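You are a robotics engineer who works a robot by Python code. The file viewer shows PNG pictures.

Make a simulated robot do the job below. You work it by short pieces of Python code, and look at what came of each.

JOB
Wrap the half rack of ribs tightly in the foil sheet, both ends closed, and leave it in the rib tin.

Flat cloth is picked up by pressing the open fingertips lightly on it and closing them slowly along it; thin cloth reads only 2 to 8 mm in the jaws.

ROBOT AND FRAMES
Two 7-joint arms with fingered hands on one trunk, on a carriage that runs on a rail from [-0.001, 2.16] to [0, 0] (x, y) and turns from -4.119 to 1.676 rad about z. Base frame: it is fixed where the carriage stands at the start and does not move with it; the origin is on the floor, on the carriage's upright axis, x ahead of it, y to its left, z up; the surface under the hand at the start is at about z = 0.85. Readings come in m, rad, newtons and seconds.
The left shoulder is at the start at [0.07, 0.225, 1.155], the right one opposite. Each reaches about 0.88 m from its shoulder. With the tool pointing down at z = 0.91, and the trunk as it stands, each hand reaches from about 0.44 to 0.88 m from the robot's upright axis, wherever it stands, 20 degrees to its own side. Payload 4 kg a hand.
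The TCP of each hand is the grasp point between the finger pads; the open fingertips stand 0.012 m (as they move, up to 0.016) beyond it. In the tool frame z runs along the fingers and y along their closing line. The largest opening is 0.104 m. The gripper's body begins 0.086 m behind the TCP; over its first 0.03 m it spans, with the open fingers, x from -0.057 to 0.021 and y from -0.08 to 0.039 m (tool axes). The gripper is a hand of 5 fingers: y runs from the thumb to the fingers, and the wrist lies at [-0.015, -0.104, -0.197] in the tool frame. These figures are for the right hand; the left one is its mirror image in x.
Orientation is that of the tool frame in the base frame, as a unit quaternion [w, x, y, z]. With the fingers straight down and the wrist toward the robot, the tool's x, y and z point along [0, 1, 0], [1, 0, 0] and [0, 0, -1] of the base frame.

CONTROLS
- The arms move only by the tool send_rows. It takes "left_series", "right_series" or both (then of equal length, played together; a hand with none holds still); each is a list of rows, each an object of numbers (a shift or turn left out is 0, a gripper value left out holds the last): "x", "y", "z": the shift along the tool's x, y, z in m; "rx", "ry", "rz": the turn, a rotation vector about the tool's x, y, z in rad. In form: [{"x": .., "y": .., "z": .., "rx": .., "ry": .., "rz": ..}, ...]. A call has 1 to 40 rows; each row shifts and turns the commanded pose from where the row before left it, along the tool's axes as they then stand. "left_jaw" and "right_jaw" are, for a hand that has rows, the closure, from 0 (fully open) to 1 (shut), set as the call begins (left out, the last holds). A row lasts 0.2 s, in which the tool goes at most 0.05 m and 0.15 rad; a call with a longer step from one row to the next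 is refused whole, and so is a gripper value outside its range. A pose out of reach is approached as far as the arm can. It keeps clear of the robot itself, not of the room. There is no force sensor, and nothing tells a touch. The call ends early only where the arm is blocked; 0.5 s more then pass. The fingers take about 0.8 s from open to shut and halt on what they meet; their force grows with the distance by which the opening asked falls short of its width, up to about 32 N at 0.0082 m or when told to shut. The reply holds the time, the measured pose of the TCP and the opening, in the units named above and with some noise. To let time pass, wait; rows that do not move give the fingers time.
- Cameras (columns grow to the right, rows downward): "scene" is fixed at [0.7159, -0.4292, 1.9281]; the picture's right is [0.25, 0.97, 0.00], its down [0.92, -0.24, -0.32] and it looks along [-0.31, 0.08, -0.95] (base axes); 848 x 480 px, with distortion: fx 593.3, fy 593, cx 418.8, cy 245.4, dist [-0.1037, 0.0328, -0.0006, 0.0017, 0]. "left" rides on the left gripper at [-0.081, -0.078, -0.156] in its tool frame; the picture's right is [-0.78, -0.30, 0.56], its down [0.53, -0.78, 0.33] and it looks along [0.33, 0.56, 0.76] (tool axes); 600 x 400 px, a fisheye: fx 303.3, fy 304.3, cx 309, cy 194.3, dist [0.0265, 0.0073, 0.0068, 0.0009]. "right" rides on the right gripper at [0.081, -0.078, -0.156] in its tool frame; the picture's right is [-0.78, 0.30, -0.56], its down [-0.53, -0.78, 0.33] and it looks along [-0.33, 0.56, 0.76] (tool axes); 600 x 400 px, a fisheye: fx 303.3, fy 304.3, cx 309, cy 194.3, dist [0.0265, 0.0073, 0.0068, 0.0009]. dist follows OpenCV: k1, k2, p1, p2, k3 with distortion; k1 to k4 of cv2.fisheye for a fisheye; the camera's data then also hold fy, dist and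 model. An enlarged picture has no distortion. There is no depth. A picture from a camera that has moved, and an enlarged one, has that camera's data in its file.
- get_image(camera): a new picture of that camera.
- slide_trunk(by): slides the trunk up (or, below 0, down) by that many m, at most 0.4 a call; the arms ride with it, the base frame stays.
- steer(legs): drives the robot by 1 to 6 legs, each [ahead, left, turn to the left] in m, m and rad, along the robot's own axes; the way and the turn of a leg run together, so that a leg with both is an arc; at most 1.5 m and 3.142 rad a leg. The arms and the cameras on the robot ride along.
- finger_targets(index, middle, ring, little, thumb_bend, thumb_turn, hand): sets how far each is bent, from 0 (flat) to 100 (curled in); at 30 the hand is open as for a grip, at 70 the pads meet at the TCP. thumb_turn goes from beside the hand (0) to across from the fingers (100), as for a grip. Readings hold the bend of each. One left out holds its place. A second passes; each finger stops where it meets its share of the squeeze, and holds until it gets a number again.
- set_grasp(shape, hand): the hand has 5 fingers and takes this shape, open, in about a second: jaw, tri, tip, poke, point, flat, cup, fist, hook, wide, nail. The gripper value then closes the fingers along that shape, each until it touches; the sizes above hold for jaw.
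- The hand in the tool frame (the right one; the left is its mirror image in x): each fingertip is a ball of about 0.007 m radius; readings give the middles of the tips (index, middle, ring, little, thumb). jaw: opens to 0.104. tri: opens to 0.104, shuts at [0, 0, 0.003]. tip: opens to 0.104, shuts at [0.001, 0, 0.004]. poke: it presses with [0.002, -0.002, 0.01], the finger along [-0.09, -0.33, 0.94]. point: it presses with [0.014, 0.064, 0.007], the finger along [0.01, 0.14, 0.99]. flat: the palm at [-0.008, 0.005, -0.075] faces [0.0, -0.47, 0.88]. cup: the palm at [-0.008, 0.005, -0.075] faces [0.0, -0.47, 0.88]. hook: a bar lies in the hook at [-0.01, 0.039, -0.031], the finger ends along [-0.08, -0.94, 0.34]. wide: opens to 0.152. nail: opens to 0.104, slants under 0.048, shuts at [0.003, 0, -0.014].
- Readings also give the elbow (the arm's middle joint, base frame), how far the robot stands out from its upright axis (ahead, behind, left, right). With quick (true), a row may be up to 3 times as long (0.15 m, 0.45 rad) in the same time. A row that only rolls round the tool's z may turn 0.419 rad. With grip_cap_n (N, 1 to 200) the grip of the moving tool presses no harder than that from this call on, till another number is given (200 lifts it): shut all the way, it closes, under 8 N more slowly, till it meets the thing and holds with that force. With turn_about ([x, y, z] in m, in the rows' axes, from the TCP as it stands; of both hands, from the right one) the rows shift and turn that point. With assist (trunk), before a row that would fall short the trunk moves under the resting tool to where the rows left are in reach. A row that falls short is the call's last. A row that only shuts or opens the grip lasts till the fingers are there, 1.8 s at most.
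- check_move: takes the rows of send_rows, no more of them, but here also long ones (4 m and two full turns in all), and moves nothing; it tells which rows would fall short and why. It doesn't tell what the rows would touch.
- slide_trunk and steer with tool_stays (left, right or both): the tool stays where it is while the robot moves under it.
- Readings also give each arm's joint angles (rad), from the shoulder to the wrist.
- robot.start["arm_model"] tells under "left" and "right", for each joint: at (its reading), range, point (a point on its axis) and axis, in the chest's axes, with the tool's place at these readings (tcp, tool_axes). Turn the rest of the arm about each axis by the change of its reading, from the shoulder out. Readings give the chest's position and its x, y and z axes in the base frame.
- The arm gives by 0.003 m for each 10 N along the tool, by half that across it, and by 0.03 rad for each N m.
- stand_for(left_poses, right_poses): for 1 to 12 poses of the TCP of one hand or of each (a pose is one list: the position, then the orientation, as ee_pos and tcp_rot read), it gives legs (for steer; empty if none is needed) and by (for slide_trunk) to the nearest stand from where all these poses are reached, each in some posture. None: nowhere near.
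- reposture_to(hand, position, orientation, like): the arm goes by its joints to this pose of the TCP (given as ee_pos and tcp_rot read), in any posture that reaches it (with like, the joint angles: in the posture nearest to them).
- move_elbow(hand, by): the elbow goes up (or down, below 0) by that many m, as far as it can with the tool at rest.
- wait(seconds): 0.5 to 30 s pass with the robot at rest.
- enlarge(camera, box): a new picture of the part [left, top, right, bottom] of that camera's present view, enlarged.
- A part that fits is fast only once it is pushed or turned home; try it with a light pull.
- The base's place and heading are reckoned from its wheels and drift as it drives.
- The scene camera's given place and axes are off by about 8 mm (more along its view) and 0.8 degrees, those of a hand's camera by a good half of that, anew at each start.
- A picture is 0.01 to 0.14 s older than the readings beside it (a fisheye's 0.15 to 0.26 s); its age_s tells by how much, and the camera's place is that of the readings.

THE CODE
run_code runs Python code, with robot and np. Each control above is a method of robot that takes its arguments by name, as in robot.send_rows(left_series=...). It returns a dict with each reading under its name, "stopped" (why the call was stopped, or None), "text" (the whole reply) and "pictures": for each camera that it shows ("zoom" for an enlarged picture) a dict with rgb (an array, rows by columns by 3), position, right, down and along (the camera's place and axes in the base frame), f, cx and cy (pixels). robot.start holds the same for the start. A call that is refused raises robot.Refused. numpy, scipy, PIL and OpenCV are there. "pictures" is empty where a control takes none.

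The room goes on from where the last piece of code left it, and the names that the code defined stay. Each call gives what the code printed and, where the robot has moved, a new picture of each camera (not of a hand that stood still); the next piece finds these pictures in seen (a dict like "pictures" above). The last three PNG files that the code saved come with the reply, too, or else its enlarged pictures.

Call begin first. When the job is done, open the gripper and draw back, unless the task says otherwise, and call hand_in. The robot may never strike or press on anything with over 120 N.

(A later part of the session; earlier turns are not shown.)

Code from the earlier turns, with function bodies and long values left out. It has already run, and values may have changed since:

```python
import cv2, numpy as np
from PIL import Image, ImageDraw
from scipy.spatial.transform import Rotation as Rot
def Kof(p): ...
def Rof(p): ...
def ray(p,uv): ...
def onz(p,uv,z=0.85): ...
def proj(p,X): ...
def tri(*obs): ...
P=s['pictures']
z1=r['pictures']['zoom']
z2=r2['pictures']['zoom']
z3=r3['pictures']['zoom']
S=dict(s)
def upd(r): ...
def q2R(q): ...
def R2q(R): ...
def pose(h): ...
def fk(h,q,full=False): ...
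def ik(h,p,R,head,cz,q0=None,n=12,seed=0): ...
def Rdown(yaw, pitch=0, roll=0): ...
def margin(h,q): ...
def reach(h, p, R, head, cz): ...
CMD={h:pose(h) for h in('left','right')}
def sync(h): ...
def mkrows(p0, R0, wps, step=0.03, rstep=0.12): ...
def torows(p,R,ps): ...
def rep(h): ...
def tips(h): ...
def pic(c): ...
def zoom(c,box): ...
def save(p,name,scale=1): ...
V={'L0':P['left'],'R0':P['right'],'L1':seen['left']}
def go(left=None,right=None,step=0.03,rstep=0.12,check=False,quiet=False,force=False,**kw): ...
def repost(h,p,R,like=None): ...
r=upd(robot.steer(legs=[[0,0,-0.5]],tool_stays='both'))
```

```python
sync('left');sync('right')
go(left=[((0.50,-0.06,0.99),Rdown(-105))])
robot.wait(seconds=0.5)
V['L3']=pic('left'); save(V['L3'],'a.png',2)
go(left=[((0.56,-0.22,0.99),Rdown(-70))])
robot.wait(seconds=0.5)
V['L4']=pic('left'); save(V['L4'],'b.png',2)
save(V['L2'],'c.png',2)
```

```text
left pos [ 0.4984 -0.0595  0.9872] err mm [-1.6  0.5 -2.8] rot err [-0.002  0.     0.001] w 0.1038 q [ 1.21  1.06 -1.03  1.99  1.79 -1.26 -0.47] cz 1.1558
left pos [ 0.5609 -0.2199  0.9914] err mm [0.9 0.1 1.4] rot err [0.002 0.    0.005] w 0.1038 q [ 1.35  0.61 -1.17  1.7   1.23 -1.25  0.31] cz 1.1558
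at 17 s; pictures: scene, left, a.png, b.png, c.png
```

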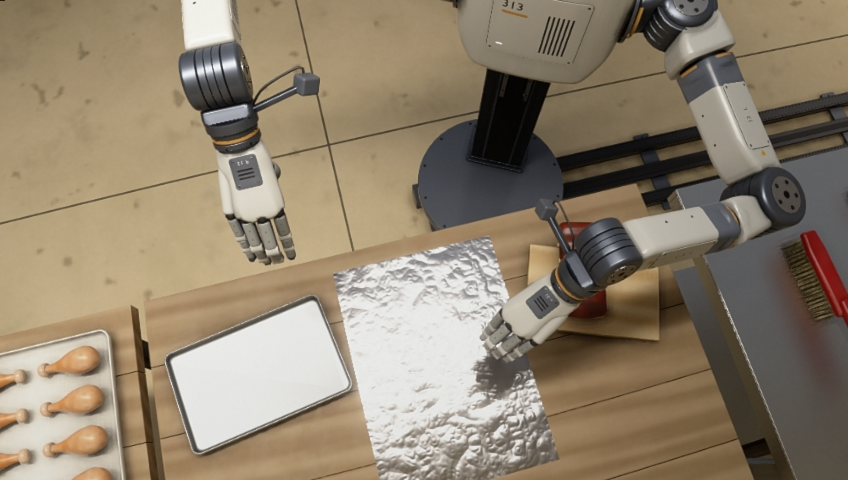

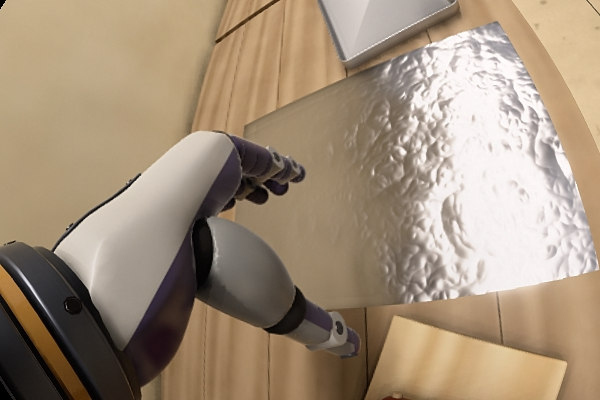

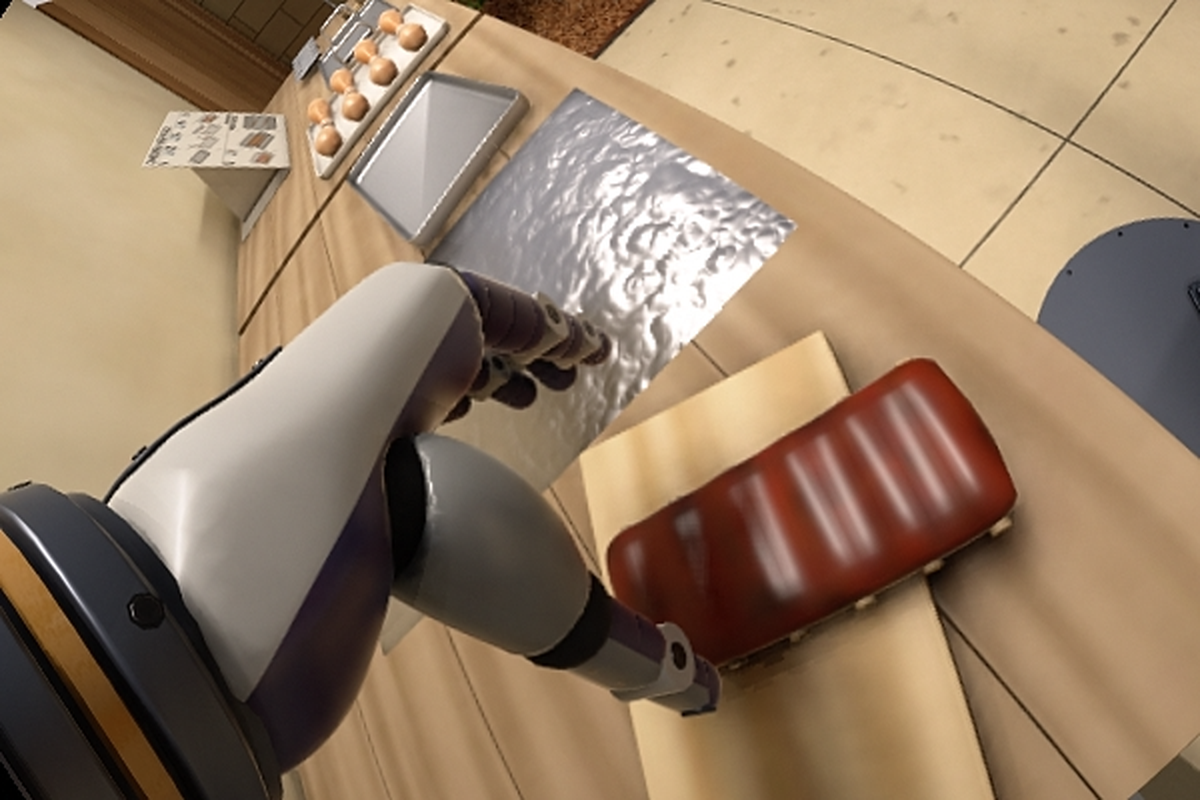

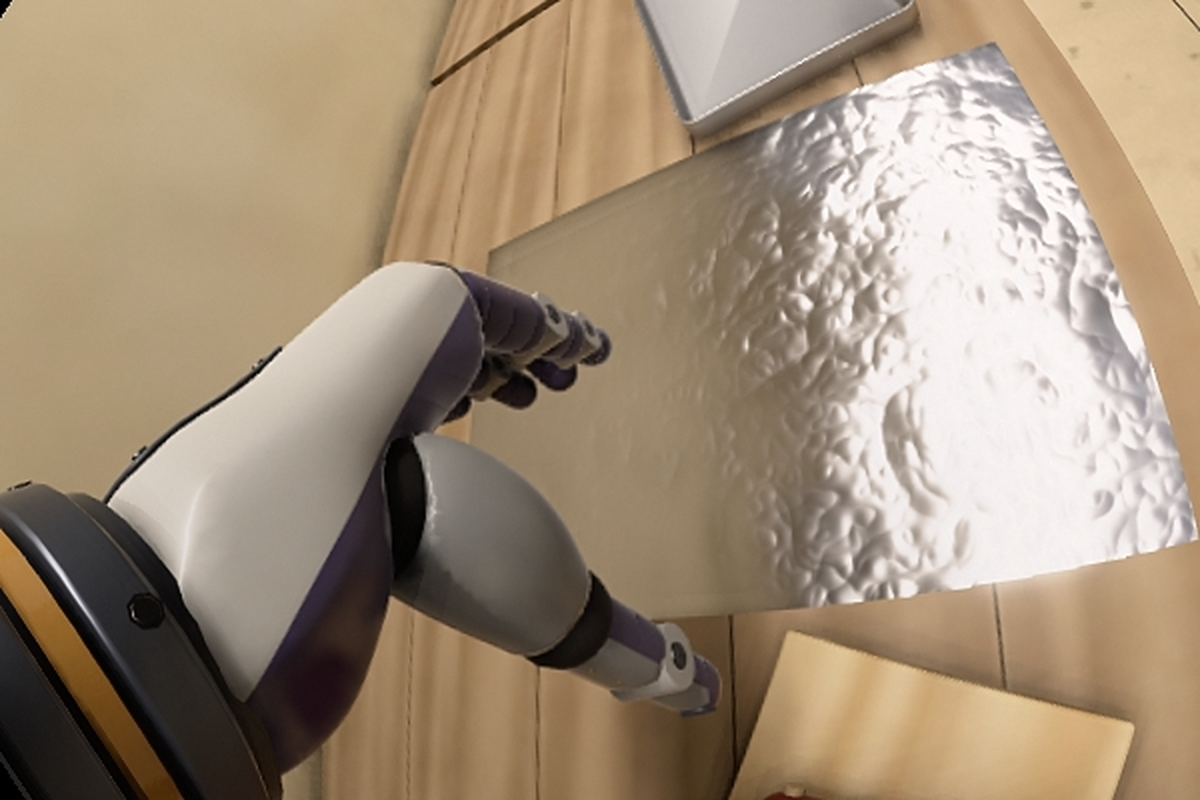

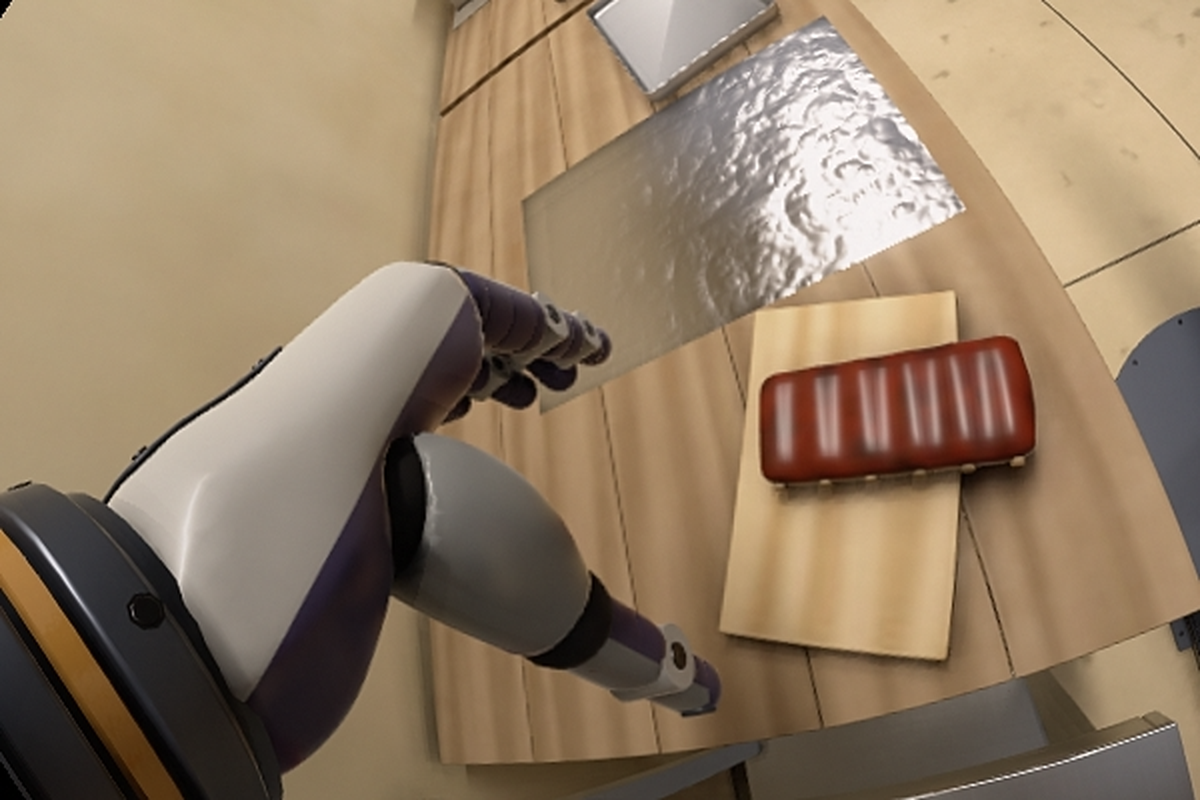

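```python
from scipy.optimize import least_squares
h2=lambda u,v:((u+.5)/2-.5,(v+.5)/2-.5)
OBS=[]
def add(p,cam,d,f=lambda u,v:(u,v)):
    for n,uv in d.items(): OBS.append((p,cam,n,f(*uv)))
add(V['L1'],'left',dict(NL=(563,144),FL=(310,163),FR=(332,45),bFR=(436,154),bNR=(541,187),bNL=(457,369),bFL=(361,309)))
add(V['L2'],'left',dict(NL=(966,209),NR=(824,16),FR=(523,201),FL=(541,413),bFR=(757,311),bNR=(954,291),bNL=(946,659),bFL=(720,630)),h2)
add(V['L3'],'left',dict(NL=(796,225),NR=(576,88),FL=(384,654),bNR=(821,331),bFR=(580,457)),h2)
add(V['L4'],'left',dict(NL=(1198,539),NR=(995,42),FR=(489,251),bFR=(789,631),bNR=(1133,723)),h2)
add(V['L0'],'left',dict(FL=(447,144),FR=(584,47),bFL=(354,300),bFR=(527,282)))
add(V['R0'],'right',dict(NR=(179,275),NL=(12,163),FL=(167,22),FR=(276,99)))
add(z2,'scene',dict(NR=(226,124),NL=(488,60),FL=(610,444)))
add(z1,'scene',dict(bNR=(275,155),bNL=(585,190),bFL=(587,384),bFR=(264,346)))
def corr(p,e):
    R=Rof(p); R2=R@Rot.from_rotvec(e[3:]).as_matrix(); q=dict(p)
    q['position']=np.array(p['position'])+R@e[:3]; q['right'],q['down'],q['along']=R2.T; return q
names=['NL','NR','FL','FR','bNR','bNL','bFL','bFR']; cams=['scene','left','right']
def res(x):
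    E={c:x[6*i:6*i+6] for i,c in enumerate(cams)}; X={n:np.r_[x[18+2*i:20+2*i],x[-2] if i<4 else x[-1]] for i,n in enumerate(names)}
    r=[]
    for p,c,n,uv in OBS: r+=list((proj(corr(p,E[c]),X[n])[0]-uv)/(1.0 if c!='scene' else 1.5))
    for c in cams:
        k=1 if c=='scene' else .55
        r+=list(E[c][:3]/(0.006*k))+list(E[c][3:]/(0.01*k))
    return np.array(r)
x0=np.r_[np.zeros(18),[.367,-.195,.367,-.51,.8,-.195,.8,-.51,.42,-.13,.5,.1,.65,.04,.56,-.19],.83,.845]
o=least_squares(res,x0); x=o.x
print(np.round(o.fun,1)); EC={c:x[6*i:6*i+6] for i,c in enumerate(cams)}; print(EC)
for i,n in enumerate(names): print(n,x[18+2*i:20+2*i])
print(x[-2:], np.sqrt(np.diag(np.linalg.inv(o.jac.T@o.jac)))[-4:])
```

```text
[-0.3  0.1 -0.9  0.9 -0.5  0.5 -1.3  1.3 -1.3  1.4  0.   0.6 -1.1  0.5  0.   0.   0.3 -0.3 -0.1 -0.7 -0.   0.   0.   0.4  0.4 -0.1 -0.2 -0.1  0.2
 -0.1  0.7 -0.6 -0.6 -0.8  0.5  0.1 -0.3 -1.2  0.2 -1.4 -0.7 -0.1 -0.5  0.2  0.7  1.1  0.4  0.4 -0.  -0.3  0.9 -0.6  0.7  0.3  1.   0.7  1.3 -1.1
 -1.1 -0.1 -0.3  0.3  0.1 -0.6  1.2 -0.6 -0.5  0.4  0.3  0.1 -0.3 -0.5  0.2 -0.1 -0.3  0.1 -0.   0.2  0.6 -0.2  0.5 -0.4  0.4  0.8  0.3 -0.3 -0.1
  0.2  1.8 -1.4 -1.  -0.1 -0.5 -1.2 -1.9  1.6 -0.4  1.2]
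{'scene': array([ 0.0031, -0.0021,  0.0025,  0.0078,  0.0034, -0.0033]), 'left': array([-0.0003,  0.0008,  0.0061, -0.0079, -0.0056, -0.0007]), 'right': array([-0.0017, -0.0039, -0.0061,  0.0088, -0.0019,  0.0066])}
NL [ 0.3652 -0.1903]
NR [ 0.3657 -0.4987]
FL [ 0.7921 -0.1904]
FR [ 0.7917 -0.4966]
bNR [ 0.4069 -0.1227]
bNL [0.4972 0.1085]
bFL [0.6436 0.0508]
bFR [ 0.5537 -0.1789]
[0.8511 0.8643] [0.0009 0.0009 0.0031 0.0029]
at 17 s; pictures: none, as the robot has not moved
```

```python
def C(p,cam): return corr(p,EC[cam])
_pic,_zoom=pic,zoom
def pic(c): return C(_pic(c),c)
def zoom(c,box): return C(_zoom(c,box),c)
L1,L2,L3,L4=[C(V[k],'left') for k in('L1','L2','L3','L4')]; Z1=C(z1,'scene');Z3=C(z3,'scene')
for a,b in (((1017,463),(1001,528)),((968,469),(934,568)),((920,475),(864,603)),((872,481),(797,637))):
    print(tri((L2,h2(*a)),(L3,h2(*b))))
print('right bones',[onz(Z1,uv,0.874) for uv in [(338,119),(339,155),(343,194),(345,232),(348,272),(352,311)]])
for z in (0.875,0.885,0.895):
    print(z,[onz(Z1,uv,z) for uv in [(390,101),(408,331),(348,215),(452,215)]])
    print('  ',[onz(L2,h2(*uv),z) for uv in [(1031,395),(760,428),(890,354),(900,473)]])
    print('  ',[onz(L3,h2(*uv),z) for uv in [(980,420),(620,605),(770,447),(860,597)]])
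def ortho(p,z,xr=(0.25,0.9),yr=(-0.65,0.0),res=0.001,grid=0.05):
    xs=np.arange(xr[0],xr[1],res); ys=np.arange(yr[0],yr[1],res)
    Y,X=np.meshgrid(ys,xs); uv=proj(p,np.c_[X.ravel(),Y.ravel(),np.full(X.size,z)]).astype(np.float32).reshape(X.shape+(2,))
    im=cv2.remap(p['rgb'],uv[...,0],uv[...,1],cv2.INTER_CUBIC); im=Image.fromarray(im); d=ImageDraw.Draw(im)
    if grid:
        for gx in np.arange(np.ceil(xr[0]/grid)*grid,xr[1],grid):
            v=(gx-xr[0])/res; d.line([(0,v),(12,v)],fill=(0,0,255)); d.text((14,v-5),'%.2f'%gx,fill=(0,0,255))
            for gy in np.arange(np.ceil(yr[0]/grid)*grid,yr[1],grid):
                u=(gy-yr[0])/res; d.ellipse([u-1.5,v-1.5,u+1.5,v+1.5],fill=(0,120,255))
        for gy in np.arange(np.ceil(yr[0]/grid)*grid,yr[1],grid):
            u=(gy-yr[0])/res; d.line([(u,0),(u,12)],fill=(0,0,255)); d.text((u-14,14),'%.2f'%gy,fill=(0,0,255))
    return np.array(im)
ims=[ortho(p,0.88,(0.35,0.65),(-0.17,0.05),0.0005) for p in (Z1,L2,L3)]
save(np.hstack(ims),'a.png')
print('tin',[onz(Z3,uv,0.875) for uv in [(200,207),(530,68),(610,272),(265,424)]])
```

```text
(array([0.4186, 0.0112, 0.8833]), [0.0001, 0.0001])
(array([0.4486, 0.0039, 0.8868]), [0.0001, 0.0001])
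(array([ 0.4788, -0.005 ,  0.8832]), [0.0006, 0.0006])
(array([ 0.5089, -0.0118,  0.8871]), [0.0008, 0.0008])
right bones [array([ 0.3931, -0.0668,  0.874 ]), array([ 0.4226, -0.076 ,  0.874 ]), array([ 0.4545, -0.0836,  0.874 ]), array([ 0.4846, -0.0923,  0.874 ]), array([ 0.5159, -0.1006,  0.874 ]), array([ 0.5461, -0.1077,  0.874 ])]
0.875 [array([ 0.3891, -0.0211,  0.875 ]), array([ 0.5718, -0.0715,  0.875 ]), array([ 0.4722, -0.0858,  0.875 ]), array([ 0.4926, -0.0062,  0.875 ])]
   [array([ 0.3924, -0.0272,  0.875 ]), array([ 0.5753, -0.08  ,  0.875 ]), array([ 0.469 , -0.0933,  0.875 ]), array([ 0.4908, -0.0126,  0.875 ])]
   [array([ 0.3912, -0.0279,  0.875 ]), array([ 0.577 , -0.0844,  0.875 ]), array([ 0.4665, -0.0912,  0.875 ]), array([ 0.4801, -0.0098,  0.875 ])]
0.885 [array([ 0.3921, -0.025 ,  0.885 ]), array([ 0.5731, -0.0749,  0.885 ]), array([ 0.4745, -0.089 ,  0.885 ]), array([ 0.4948, -0.0102,  0.885 ])]
   [array([ 0.3941, -0.0242,  0.885 ]), array([ 0.5724, -0.0757,  0.885 ]), array([ 0.4687, -0.0887,  0.885 ]), array([ 0.49  , -0.0101,  0.885 ])]
   [array([ 0.3931, -0.0256,  0.885 ]), array([ 0.5719, -0.08  ,  0.885 ]), array([ 0.4656, -0.0865,  0.885 ]), array([ 0.4787, -0.0082,  0.885 ])]
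0.895 [array([ 0.3952, -0.0288,  0.895 ]), array([ 0.5745, -0.0783,  0.895 ]), array([ 0.4768, -0.0922,  0.895 ]), array([ 0.4969, -0.0142,  0.895 ])]
   [array([ 0.3958, -0.0213,  0.895 ]), array([ 0.5695, -0.0715,  0.895 ]), array([ 0.4685, -0.0841,  0.895 ]), array([ 0.4892, -0.0075,  0.895 ])]
   [array([ 0.395 , -0.0233,  0.895 ]), array([ 0.5668, -0.0756,  0.895 ]), array([ 0.4647, -0.0819,  0.895 ]), array([ 0.4772, -0.0066,  0.895 ])]
tin [array([ 0.4496, -0.8267,  0.875 ]), array([ 0.4004, -0.5359,  0.875 ]), array([ 0.5872, -0.5057,  0.875 ]), array([ 0.6339, -0.7956,  0.875 ])]
at 17 s; pictures: a.png
```

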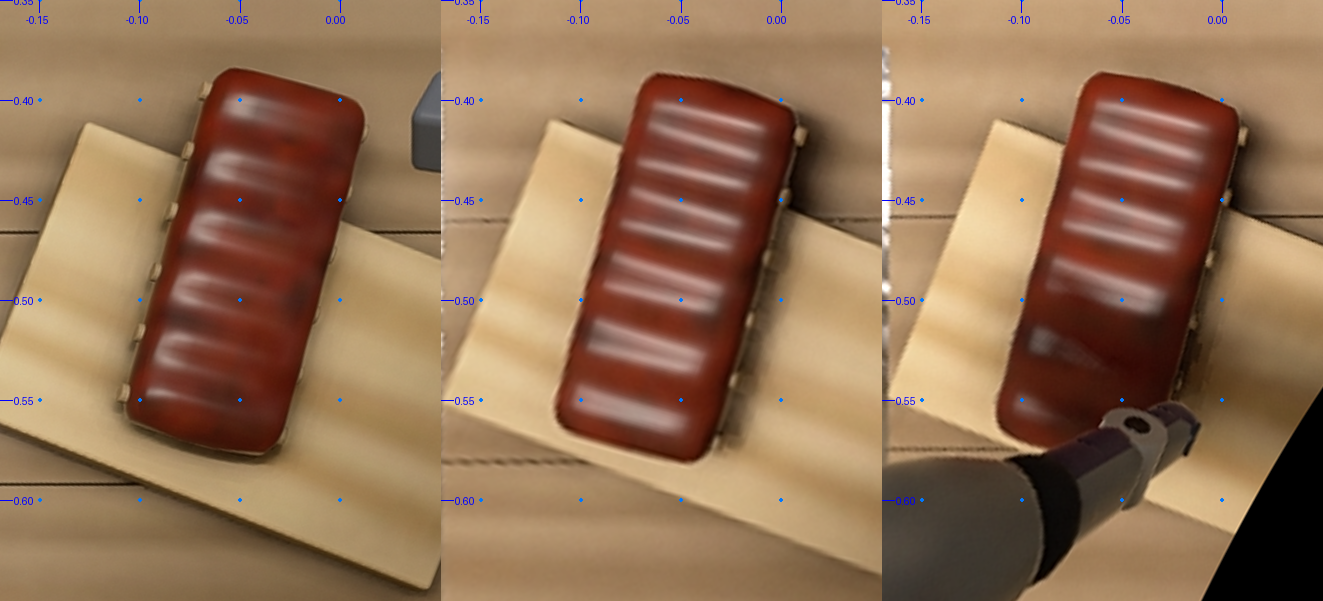

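```python
go(left=[((0.66,-0.10,0.97),Rdown(-70))])
def jaw(h,v,n=1,**kw):
    r=upd(robot.send_rows(**{h+'_series':[{'x':0.0}]*n,h+'_jaw':v},**kw)); return r
for v in (0.2,0.4,0.6,0.8,0.9,1.0,0.0):
    jaw('left',v,3); print(v,S['left_grip_width'],S['left_bend'],S['left_fingertips'])
for b in (0,10,20,40,50,60,70,85,100):
    upd(robot.finger_targets(index=b,middle=b,ring=b,little=b,thumb_bend=0 ,thumb_turn=0 if b>30 else 97,hand='left')); print(b,S['left_bend'],S['left_fingertips'])
upd(robot.finger_targets(index=20,middle=20,ring=20,little=20,hand='left'))
for tb,tt in ((30,0),(60,0),(100,0),(100,50),(60,50),(30,50),(0,50),(100,100)):
    upd(robot.finger_targets(thumb_bend=tb,thumb_turn=tt,hand='left')); print(tb,tt,S['left_bend'],S['left_fingertips'][4])
upd(robot.set_grasp(shape='jaw',hand='left'));print(S['left_bend'])
```

```text
left pos [ 0.6603 -0.102   0.9717] err mm [ 0.3 -2.   1.7] rot err [ 0.    -0.002  0.003] w 0.1038 q [ 1.27  0.87 -1.11  1.56  1.44 -1.16 -0.11] cz 1.1576
0.2 0.0825 [38.0, 38.0, 38.0, 38.0, 38.0, 98.0] [[-0.0057, 0.0492, 0.0045], [0.0111, 0.048, 0.004], [0.0271, 0.0496, 0.0002], [0.0432, 0.049, -0.0153], [-0.0006, -0.0495, 0.0033]]
0.4 0.0623 [46.0, 46.0, 46.0, 45.0, 46.0, 99.0] [[-0.0058, 0.0376, 0.0041], [0.0108, 0.0382, 0.0049], [0.0266, 0.0397, 0.0001], [0.0431, 0.0418, -0.0123], [-0.0002, -0.0387, 0.0026]]
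0.6 0.0414 [54.0, 54.0, 54.0, 54.0, 54.0, 100.0] [[-0.006, 0.0282, 0.005], [0.0113, 0.028, 0.004], [0.0275, 0.0274, 0.0], [0.0423, 0.0295, -0.0131], [-0.0001, -0.0277, 0.004]]
0.8 0.0203 [62.0, 63.0, 62.0, 62.0, 62.0, 100.0] [[-0.0062, 0.0174, 0.0039], [0.0119, 0.0176, 0.0039], [0.0269, 0.0179, -0.0006], [0.0424, 0.0207, -0.0139], [0.0002, -0.0177, 0.0023]]
0.9 0.0095 [65.0, 66.0, 66.0, 66.0, 66.0, 100.0] [[-0.0056, 0.0117, 0.0043], [0.0118, 0.0113, 0.0038], [0.0268, 0.0128, -0.0002], [0.0422, 0.0151, -0.0121], [0.0, -0.0132, 0.0031]]
1.0 0.0 [69.0, 71.0, 71.0, 71.0, 73.0, 100.0] [[-0.0066, 0.0054, 0.0045], [0.0093, 0.0046, 0.0033], [0.0271, 0.0037, -0.0004], [0.0431, 0.0057, -0.013], [-0.0001, 0.0011, 0.0007]]
0.0 0.0978 [31.0, 30.0, 30.0, 32.0, 34.0, 97.0] [[-0.0062, 0.0575, 0.0028], [0.0106, 0.0586, 0.0043], [0.0271, 0.0607, 0.0004], [0.0433, 0.0561, -0.0194], [-0.0004, -0.0608, 0.0018]]
0 [17.0, 3.0, 0.0, 11.0, 3.0, 95.0] [[-0.0092, 0.0749, -0.0051], [0.0115, 0.1027, -0.0162], [0.0328, 0.0971, -0.0233], [0.051, 0.0695, -0.0279], [-0.0075, -0.0795, -0.0081]]
10 [9.0, 10.0, 10.0, 9.0, 5.0, 94.0] [[-0.0101, 0.0857, -0.0132], [0.0107, 0.0915, -0.0075], [0.0312, 0.0863, -0.013], [0.0501, 0.0707, -0.03], [-0.0075, -0.0795, -0.0081]]
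20 [20.0, 20.0, 20.0, 20.0, 0.0, 95.0] [[-0.0086, 0.0731, -0.0044], [0.0113, 0.0758, 0.0005], [0.029, 0.0734, -0.0051], [0.0456, 0.0652, -0.024], [-0.0075, -0.0795, -0.0081]]
40 [40.0, 40.0, 40.0, 40.0, 0.0, 58.0] [[-0.0063, 0.046, 0.004], [0.0106, 0.0462, 0.0036], [0.0284, 0.0483, 0.0002], [0.042, 0.0468, -0.0142], [-0.0608, -0.0764, -0.0241]]
50 [50.0, 50.0, 50.0, 42.0, 2.0, 16.0] [[-0.0066, 0.0338, 0.0036], [0.0106, 0.0335, 0.0038], [0.0281, 0.0342, -0.0005], [0.0437, 0.0445, -0.0132], [-0.1004, -0.0558, -0.0672]]
60 [60.0, 60.0, 60.0, 50.0, 0.0, 0.0] [[-0.0062, 0.0202, 0.0041], [0.0118, 0.0206, 0.0041], [0.028, 0.0206, -0.0004], [0.0456, 0.0332, -0.0103], [-0.1069, -0.0458, -0.0893]]
70 [69.0, 70.0, 70.0, 63.0, 0.0, 0.0] [[-0.0056, 0.0077, 0.0036], [0.0112, 0.0079, 0.004], [0.0276, 0.0074, -0.0002], [0.0407, 0.0171, -0.0097], [-0.1069, -0.0458, -0.0893]]
85 [79.0, 83.0, 83.0, 76.0, 0.0, 0.0] [[-0.0042, -0.0124, -0.0116], [0.0101, -0.0124, -0.023], [0.0239, -0.0159, -0.0246], [0.0405, -0.0055, -0.0192], [-0.1069, -0.0458, -0.0893]]
100 [89.0, 97.0, 96.0, 89.0, 0.0, 0.0] [[-0.0037, -0.0181, -0.035], [0.0103, -0.0124, -0.0522], [0.0231, -0.0158, -0.0559], [0.0323, -0.0207, -0.0441], [-0.1069, -0.0458, -0.0893]]
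30 0 [28.0, 27.0, 33.0, 20.0, 29.0, 1.0] [-0.1076, -0.0281, -0.0796]
60 0 [21.0, 20.0, 20.0, 20.0, 41.0, 12.0] [-0.0958, 0.005, -0.0661]
100 0 [21.0, 20.0, 20.0, 20.0, 100.0, 23.0] [-0.0398, 0.0427, -0.0517]
100 50 [21.0, 20.0, 20.0, 20.0, 100.0, 30.0] [-0.0321, 0.0365, -0.0411]
60 50 [21.0, 20.0, 20.0, 20.0, 38.0, 34.0] [-0.0667, -0.0185, -0.0161]
30 50 [21.0, 20.0, 20.0, 21.0, 12.0, 52.0] [-0.0714, -0.0553, -0.02]
0 50 [21.0, 20.0, 20.0, 21.0, 0.0, 52.0] [-0.0699, -0.0727, -0.0309]
100 100 [21.0, 20.0, 20.0, 20.0, 98.0, 94.0] [-0.0069, 0.0218, -0.01]
[30.0, 30.0, 30.0, 30.0, 31.0, 98.0]
at 56 s; pictures: scene, left
```

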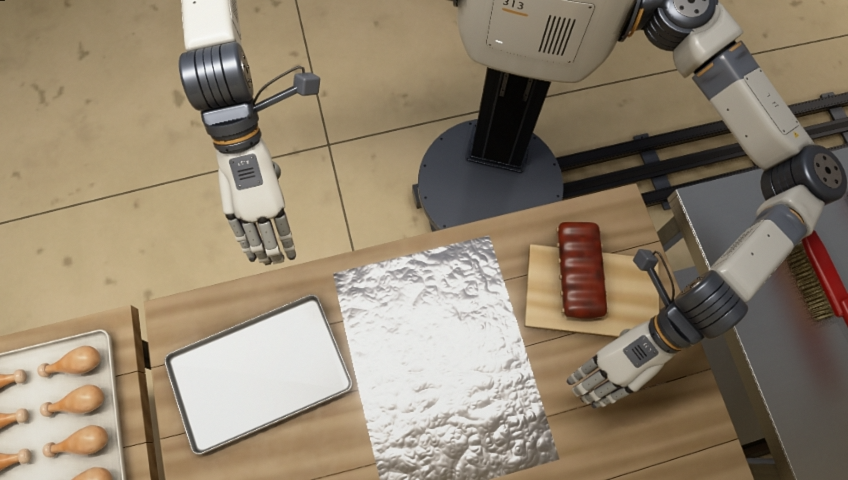

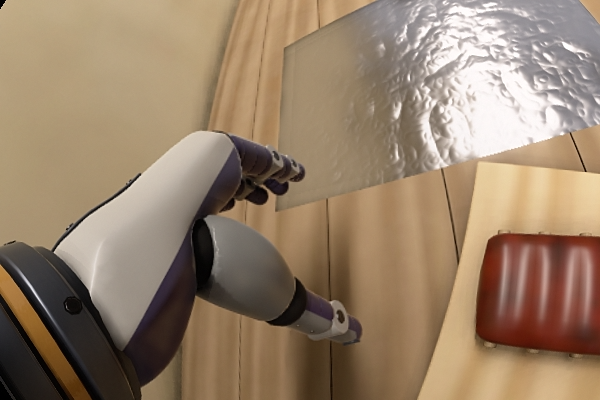

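```python
jaw('left',0.6,3)
go(left=[((0.69,-0.12,0.90),Rdown(-60)),((0.69,-0.12,0.874),None,4)])
upd(robot.wait(seconds=0.5)); rep('left')
e0=pose('left')[0][2]-CMD['left'][0][2]; t0=np.array(S['left_fingertips'])
for z in np.arange(0.872,0.835,-0.0015):
    go(left=[((0.69,-0.12,z),None),(None,None)],quiet=True)
    p,R=pose('left'); e=p[2]-z-e0; T=tips('left'); dt=np.array(S['left_fingertips'])-t0
    print('%.4f meas %.4f e %.1f'%(z,p[2],e*1000),'tip z',T[:,2]-0.007,'dt',np.round(np.abs(dt).max()*1000,1),np.round(Rot.from_matrix(R@CMD['left'][1].T).as_rotvec(),3))
    if e>0.0025 or np.abs(dt).max()>0.004: break
go(left=[((0.69,-0.12,0.90),None)])
```

```text
left pos [ 0.688  -0.1204  0.8733] err mm [-2.  -0.4 -0.7] rot err [-0.001 -0.004  0.002] w 0.0423 q [ 1.14  0.78 -1.16  1.44  1.23 -0.98  0.05] cz 1.1577
left pos [ 0.688  -0.1204  0.8733] err mm [-2.  -0.4 -0.7] rot err [-0.001 -0.004  0.002] w 0.0423 q [ 1.14  0.78 -1.16  1.44  1.23 -0.98  0.05] cz 1.1577
0.8720 meas 0.8727 e 1.4 tip z [0.8616 0.8612 0.8653 0.8774 0.8621] dt 0.0 [-0.001 -0.004  0.002]
0.8705 meas 0.8691 e -0.7 tip z [0.858  0.8576 0.8617 0.8738 0.8585] dt 0.0 [-0.001 -0.004  0.002]
0.8690 meas 0.8704 e 2.1 tip z [0.8593 0.8589 0.863  0.8751 0.8598] dt 0.0 [-0.001 -0.004  0.002]
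0.8675 meas 0.8675 e 0.7 tip z [0.8564 0.856  0.8601 0.8722 0.8569] dt 0.0 [-0.001 -0.004  0.002]
0.8660 meas 0.8661 e 0.8 tip z [0.855  0.8546 0.8587 0.8708 0.8555] dt 0.0 [-0.001 -0.004  0.002]
0.8645 meas 0.8652 e 1.4 tip z [0.8541 0.8537 0.8578 0.8699 0.8546] dt 0.0 [-0.001 -0.004  0.002]
0.8630 meas 0.8634 e 1.1 tip z [0.8523 0.8519 0.856  0.8681 0.8528] dt 0.0 [-0.001 -0.004  0.002]
0.8615 meas 0.8637 e 2.9 tip z [0.8526 0.8522 0.8563 0.8684 0.8531] dt 0.0 [-0.001 -0.004  0.002]
left pos [ 0.6885 -0.1197  0.9027] err mm [-1.5  0.3  2.7] rot err [-0.001 -0.004  0.002] w 0.0423 q [ 1.2   0.8  -1.17  1.46  1.26 -1.02  0.06] cz 1.1565
at 64 s; pictures: scene, left
```

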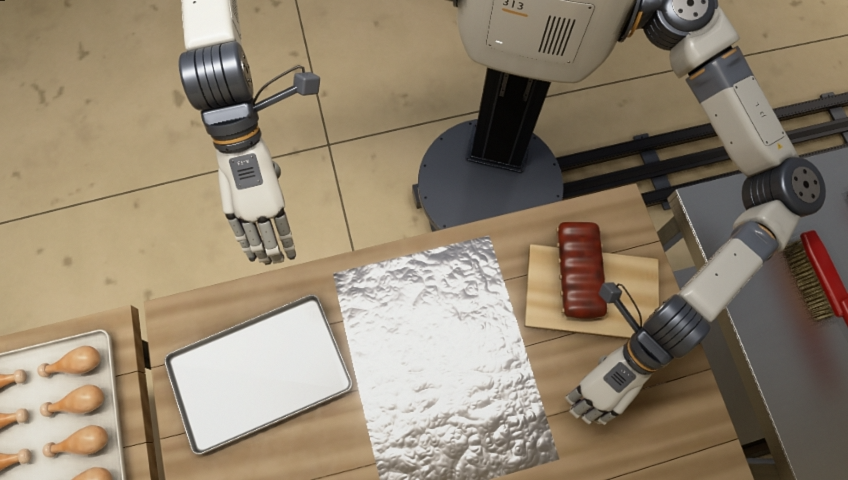

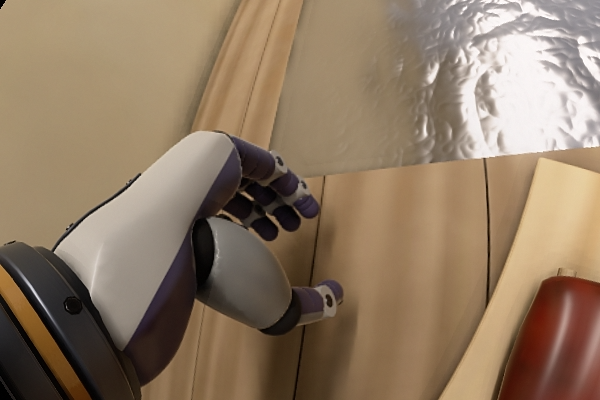

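```python
go(left=[((0.69,-0.12,0.868),None,4)])
t0=np.array(S['left_fingertips'])
for z in np.arange(0.866,0.835,-0.0015):
    go(left=[((0.69,-0.12,z),None),(None,None)],quiet=True)
    p,R=pose('left'); e=p[2]-z; T=tips('left'); dt=np.array(S['left_fingertips'])-t0
    print('%.4f meas %.4f e %.1f'%(z,p[2],e*1000),'tip z',T[:,2]-0.007,'dt',np.round(np.abs(dt).max()*1000,1),np.round(Rot.from_matrix(R@CMD['left'][1].T).as_rotvec(),3),S['chest position'][2])
    if e>0.0045 or np.abs(dt).max()>0.004: break
V['touch']=pic('left'); zoom('left',[230,150,410,350])
go(left=[((0.69,-0.12,0.90),None)])
```

```text
left pos [ 0.689  -0.1194  0.8683] err mm [-1.   0.6  0.3] rot err [-0.001 -0.004  0.002] w 0.0423 q [ 1.14  0.78 -1.18  1.43  1.23 -0.96  0.04] cz 1.1565
0.8660 meas 0.8650 e -1.0 tip z [0.8539 0.8535 0.8576 0.8697 0.8544] dt 0.0 [-0.001 -0.004  0.002] 1.1565
0.8645 meas 0.8648 e 0.3 tip z [0.8537 0.8533 0.8574 0.8695 0.8542] dt 0.0 [-0.001 -0.004  0.002] 1.1565
0.8630 meas 0.8634 e 0.4 tip z [0.8523 0.8519 0.856  0.8681 0.8528] dt 0.0 [-0.001 -0.004  0.002] 1.1565
0.8615 meas 0.8620 e 0.5 tip z [0.8509 0.8505 0.8546 0.8667 0.8514] dt 0.0 [-0.001 -0.004  0.002] 1.1565
0.8600 meas 0.8611 e 1.1 tip z [0.85   0.8513 0.8538 0.866  0.8504] dt 1.6 [-0.002 -0.007  0.002] 1.1565
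0.8585 meas 0.8616 e 3.1 tip z [0.8505 0.8517 0.8542 0.8663 0.851 ] dt 1.6 [-0.001 -0.004  0.002] 1.1581
0.8570 meas 0.8610 e 4.0 tip z [0.8499 0.8511 0.8536 0.8657 0.8504] dt 1.6 [-0.001 -0.004  0.002] 1.158
0.8555 meas 0.8612 e 5.7 tip z [0.8499 0.8513 0.8539 0.8661 0.8517] dt 8.7 [-0.009 -0.006  0.002] 1.158
left pos [ 0.6896 -0.1202  0.8994] err mm [-0.4 -0.2 -0.6] rot err [ 0.003 -0.003  0.   ] w 0.0425 q [ 1.18  0.79 -1.15  1.46  1.25 -1.03  0.06] cz 1.1568
at 72 s; pictures: scene, left, 097_zoom.png
```

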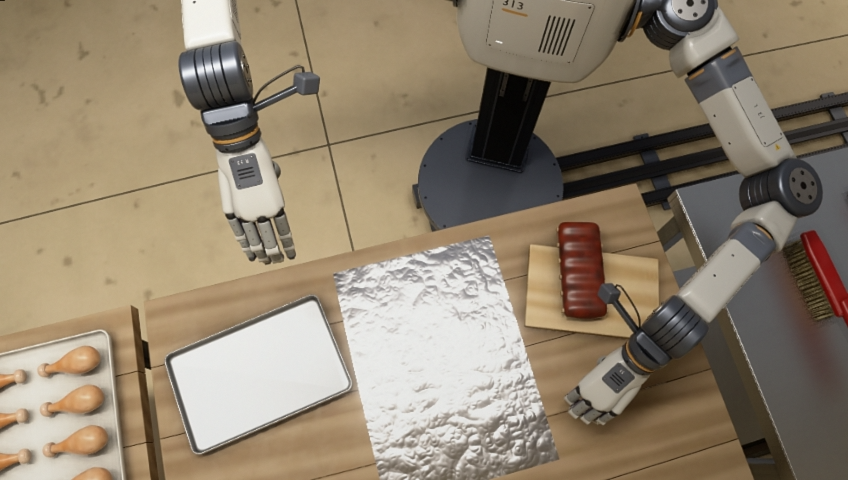

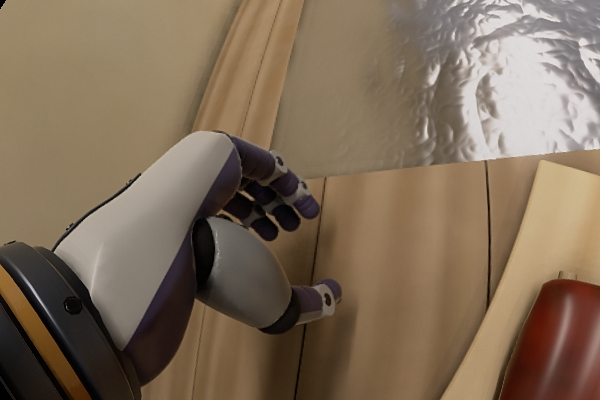

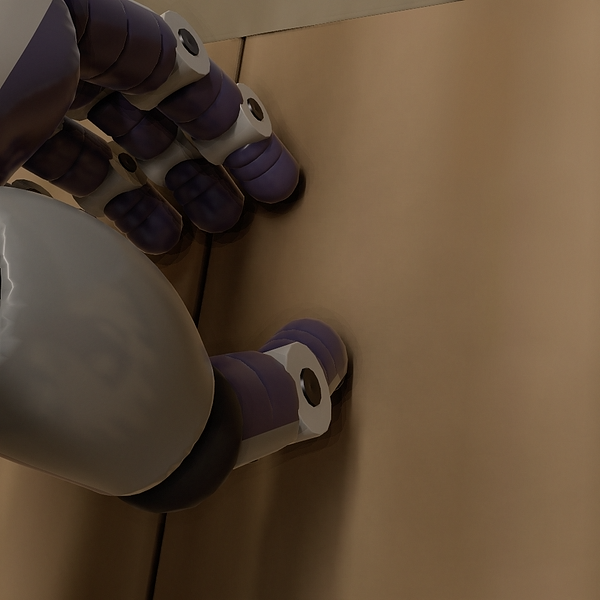

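```python
go(left=[((0.66,-0.10,0.96),None)])
jaw('left',0.0,4)
rc=np.array([0.483,-0.050]); ax=np.array([np.cos(np.radians(-15)),np.sin(np.radians(-15))])
g=rc-0.004*ax
go(left=[((g[0],g[1],0.96),Rdown(-105)),((g[0],g[1],0.92),None,3)])
upd(robot.wait(seconds=0.5)); rep('left'); print(tips('left'))
p=pic('left'); save(p,'a.png',2)
```

```text
left pos [ 0.6583 -0.1026  0.9595] err mm [-1.7 -2.6 -0.5] rot err [ 0.002 -0.006  0.   ] w 0.0427 q [ 1.25  0.89 -1.13  1.64  1.28 -1.13  0.15] cz 1.1592
left pos [ 0.4773 -0.0502  0.923 ] err mm [-1.8 -1.2  3. ] rot err [ 0.002 -0.    -0.001] w 0.098 q [ 1.05  1.12 -1.08  2.07  1.68 -1.11 -0.5 ] cz 1.1598
left pos [ 0.4772 -0.0502  0.9229] err mm [-1.9 -1.2  2.9] rot err [ 0.002 -0.    -0.001] w 0.098 q [ 1.05  1.12 -1.08  2.07  1.68 -1.11 -0.5 ] cz 1.1598
[[ 0.4558 -0.1047  0.9192]
 [ 0.4724 -0.1094  0.9184]
 [ 0.4891 -0.1153  0.9226]
 [ 0.5032 -0.1167  0.9415]
 [ 0.493   0.0065  0.9217]]
at 82 s; pictures: scene, left, a.png
```

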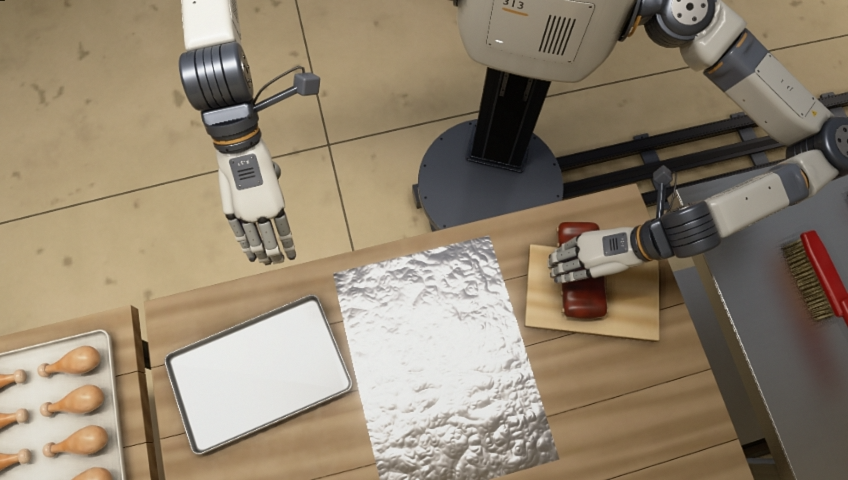

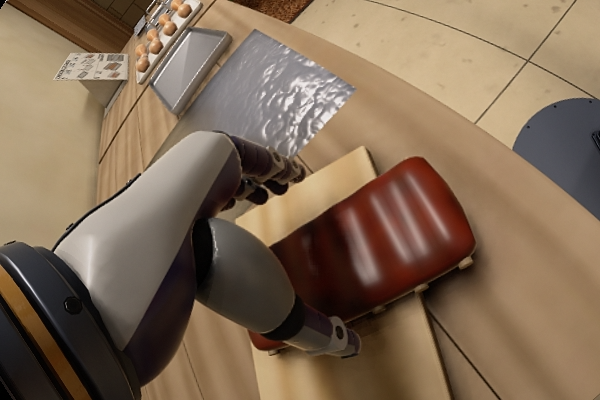

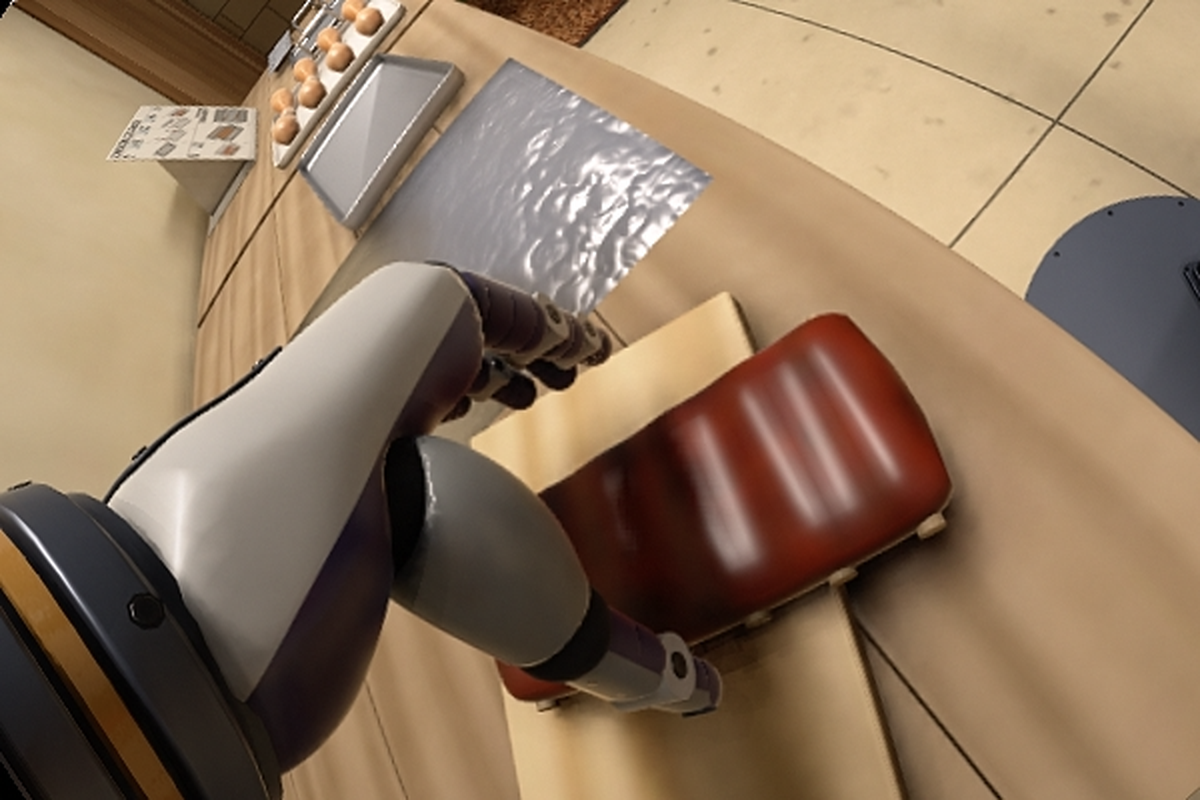

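```python
for a,b in (((1017,463),(932,526)),((968,469),(843,577)),((920,475),(757,619)),((777,487),(545,706))):
    print(tri((L2,h2(*a)),(p,h2(*b))))
go(left=[((g[0]+0.001,g[1]+0.001,0.879),None,8)])
print(tips('left'))
save(pic('left'),'a.png',1.5)
jaw('left',1.0,6,grip_cap_n=20); rep('left'); print(S['left_bend'],tips('left'))
go(left=[((g[0]+0.001,g[1]+0.001,0.915),None,6)]); print(S['left_bend'])
```

```text
(array([0.4178, 0.01  , 0.8755]), [0.0004, 0.0004])
(array([0.4485, 0.0031, 0.8812]), [0.0004, 0.0004])
(array([ 0.4785, -0.0046,  0.8828]), [0.0, 0.0])
(array([ 0.5737, -0.0321,  0.878 ]), [0.0006, 0.0006])
left pos [ 0.4778 -0.0479  0.8797] err mm [-2.3  0.1  0.7] rot err [ 0.002 -0.    -0.001] w 0.098 q [ 0.97  1.11 -1.12  2.04  1.63 -1.03 -0.56] cz 1.1598
[[ 0.4564 -0.1024  0.876 ]
 [ 0.473  -0.1071  0.8752]
 [ 0.4897 -0.113   0.8794]
 [ 0.5038 -0.1144  0.8983]
 [ 0.4936  0.0088  0.8785]]
left pos [ 0.4781 -0.0479  0.88  ] err mm [-2.   0.1  1. ] rot err [ 0.002 -0.    -0.005] w 0.0799 q [ 0.97  1.11 -1.12  2.04  1.63 -1.04 -0.56] cz 1.1598
[40.0, 40.0, 40.0, 42.0, 40.0, 99.0] [[ 0.4601 -0.091   0.8758]
 [ 0.4767 -0.0948  0.8762]
 [ 0.4925 -0.1003  0.8789]
 [ 0.5077 -0.1036  0.8934]
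 [ 0.4898 -0.0036  0.8771]]
left pos [ 0.4788 -0.0455  0.9173] err mm [-1.3  2.5  2.3] rot err [0.    0.002 0.001] w 0.0788 q [ 1.07  1.13 -1.11  2.07  1.69 -1.09 -0.52] cz 1.1558
[40.0, 40.0, 41.0, 43.0, 41.0, 99.0]
at 90 s; pictures: scene, left, a.png
```

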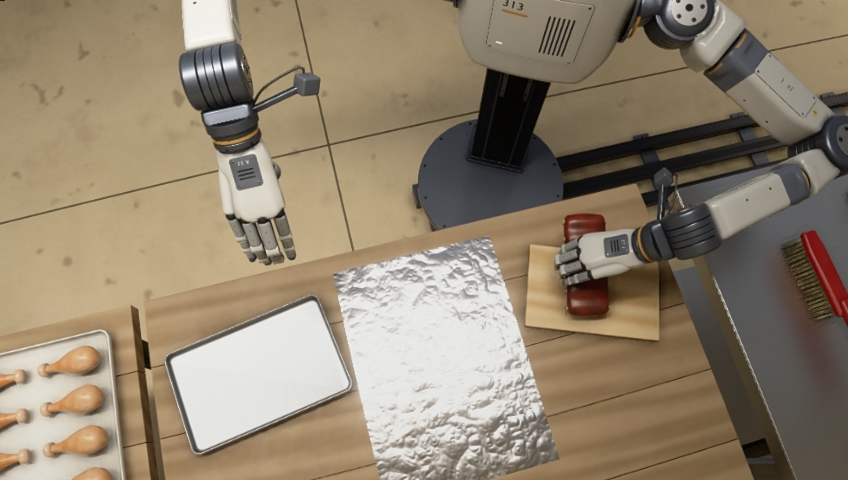

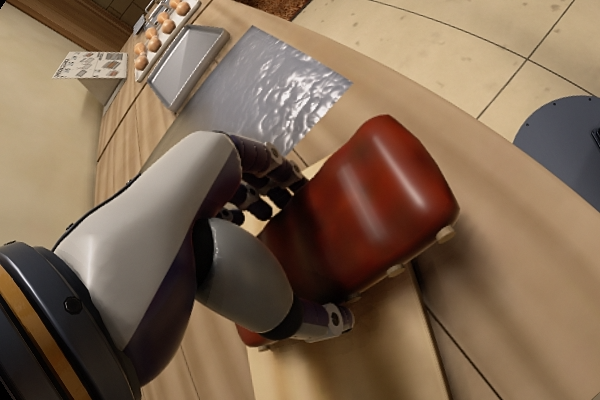

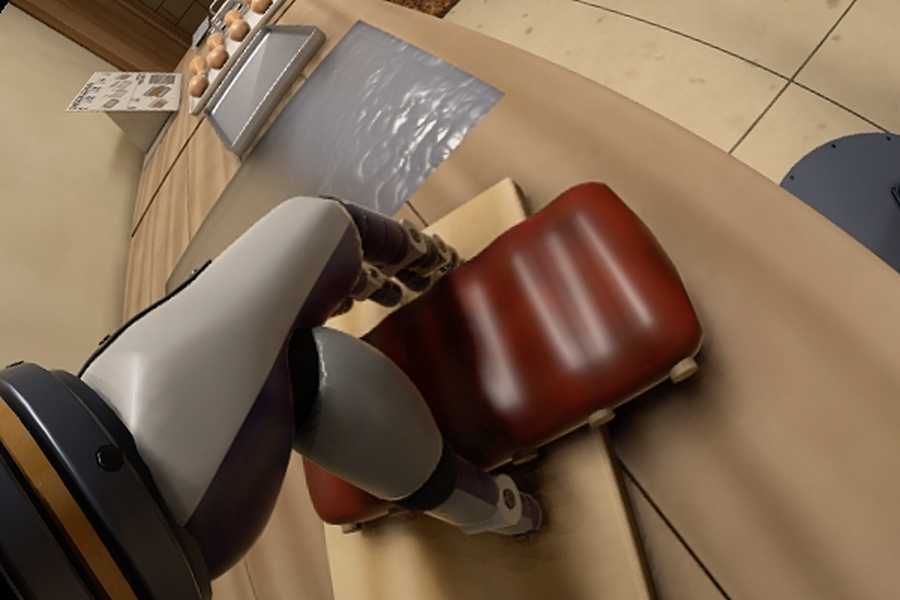

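```python
go(left=[((0.50,-0.10,0.93),None),((0.5745,-0.344,0.93),Rdown(-90)),((0.5745,-0.344,0.905),None,3)],step=0.02)
upd(robot.wait(seconds=0.5))
pr=zoom('right',[40,40,220,220]); ps=zoom('scene',[340,250,560,470])
```

```text
left pos [ 0.5737 -0.3431  0.9069] err mm [-0.8  0.9  1.9] rot err [-0.004 -0.    -0.004] w 0.0793 q [ 1.3   0.24 -1.23  1.1   1.4  -1.06 -0.32] cz 1.1596
at 94 s; pictures: scene, left, 119_zoom.png, 120_zoom.png
```

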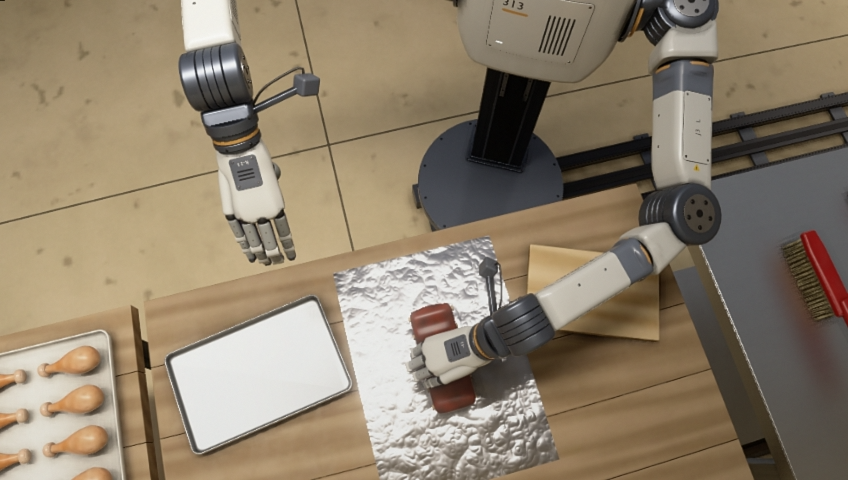

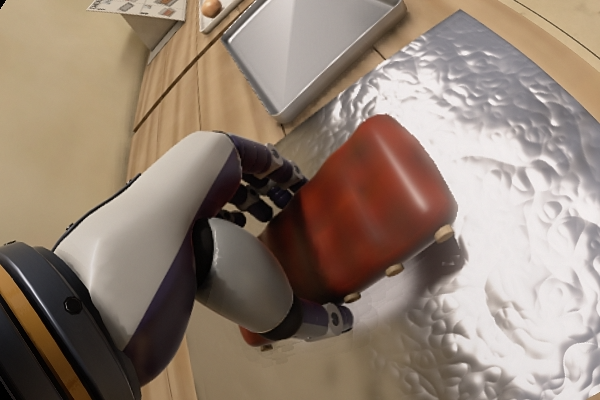

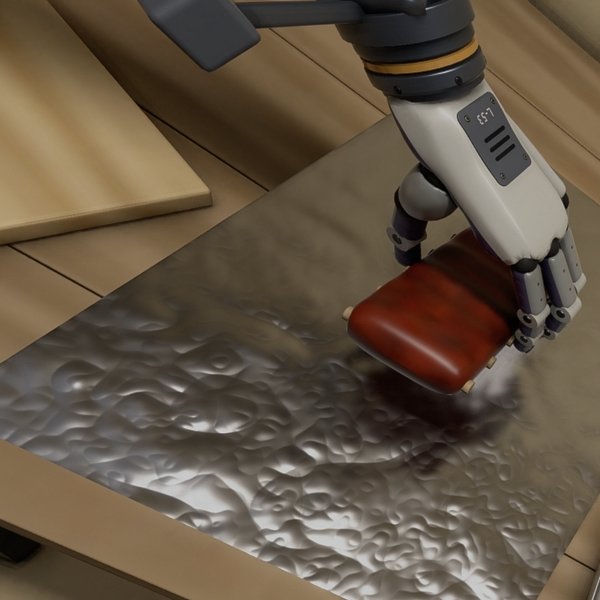

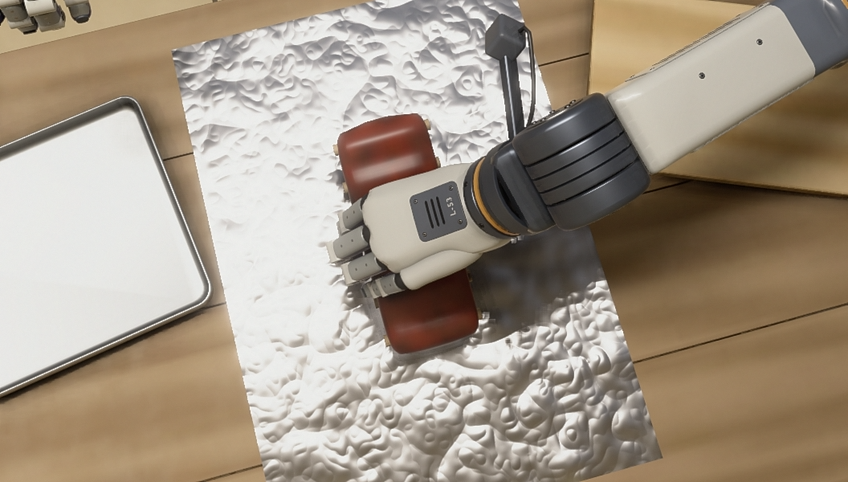

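```python
pl=C(seen['left'],'left')
print(tri((pl,(446,234)),(pr,(347,313)),(ps,(429,124))))
print(tri((pl,(264,346)),(ps,(481,316))))
print(tri((pr,(468,387)),(ps,(335,150))))
print(tri((pr,(491,362)),(ps,(345,188))))
print(tips('left'))
```

```text
(array([ 0.5   , -0.3059,  0.9185]), [0.0012, 0.0008, 0.0013])
(array([ 0.653 , -0.3036,  0.8813]), [0.0017, 0.0017])
(array([ 0.5013, -0.3837,  0.9155]), [0.0004, 0.0004])
(array([ 0.5318, -0.3832,  0.9082]), [0.0003, 0.0003])
[[ 0.5672 -0.3901  0.9027]
 [ 0.5853 -0.3903  0.9021]
 [ 0.6009 -0.3871  0.9063]
 [ 0.6166 -0.3854  0.9191]
 [ 0.5742 -0.2986  0.9039]]
at 94 s; pictures: none, as the robot has not moved
```

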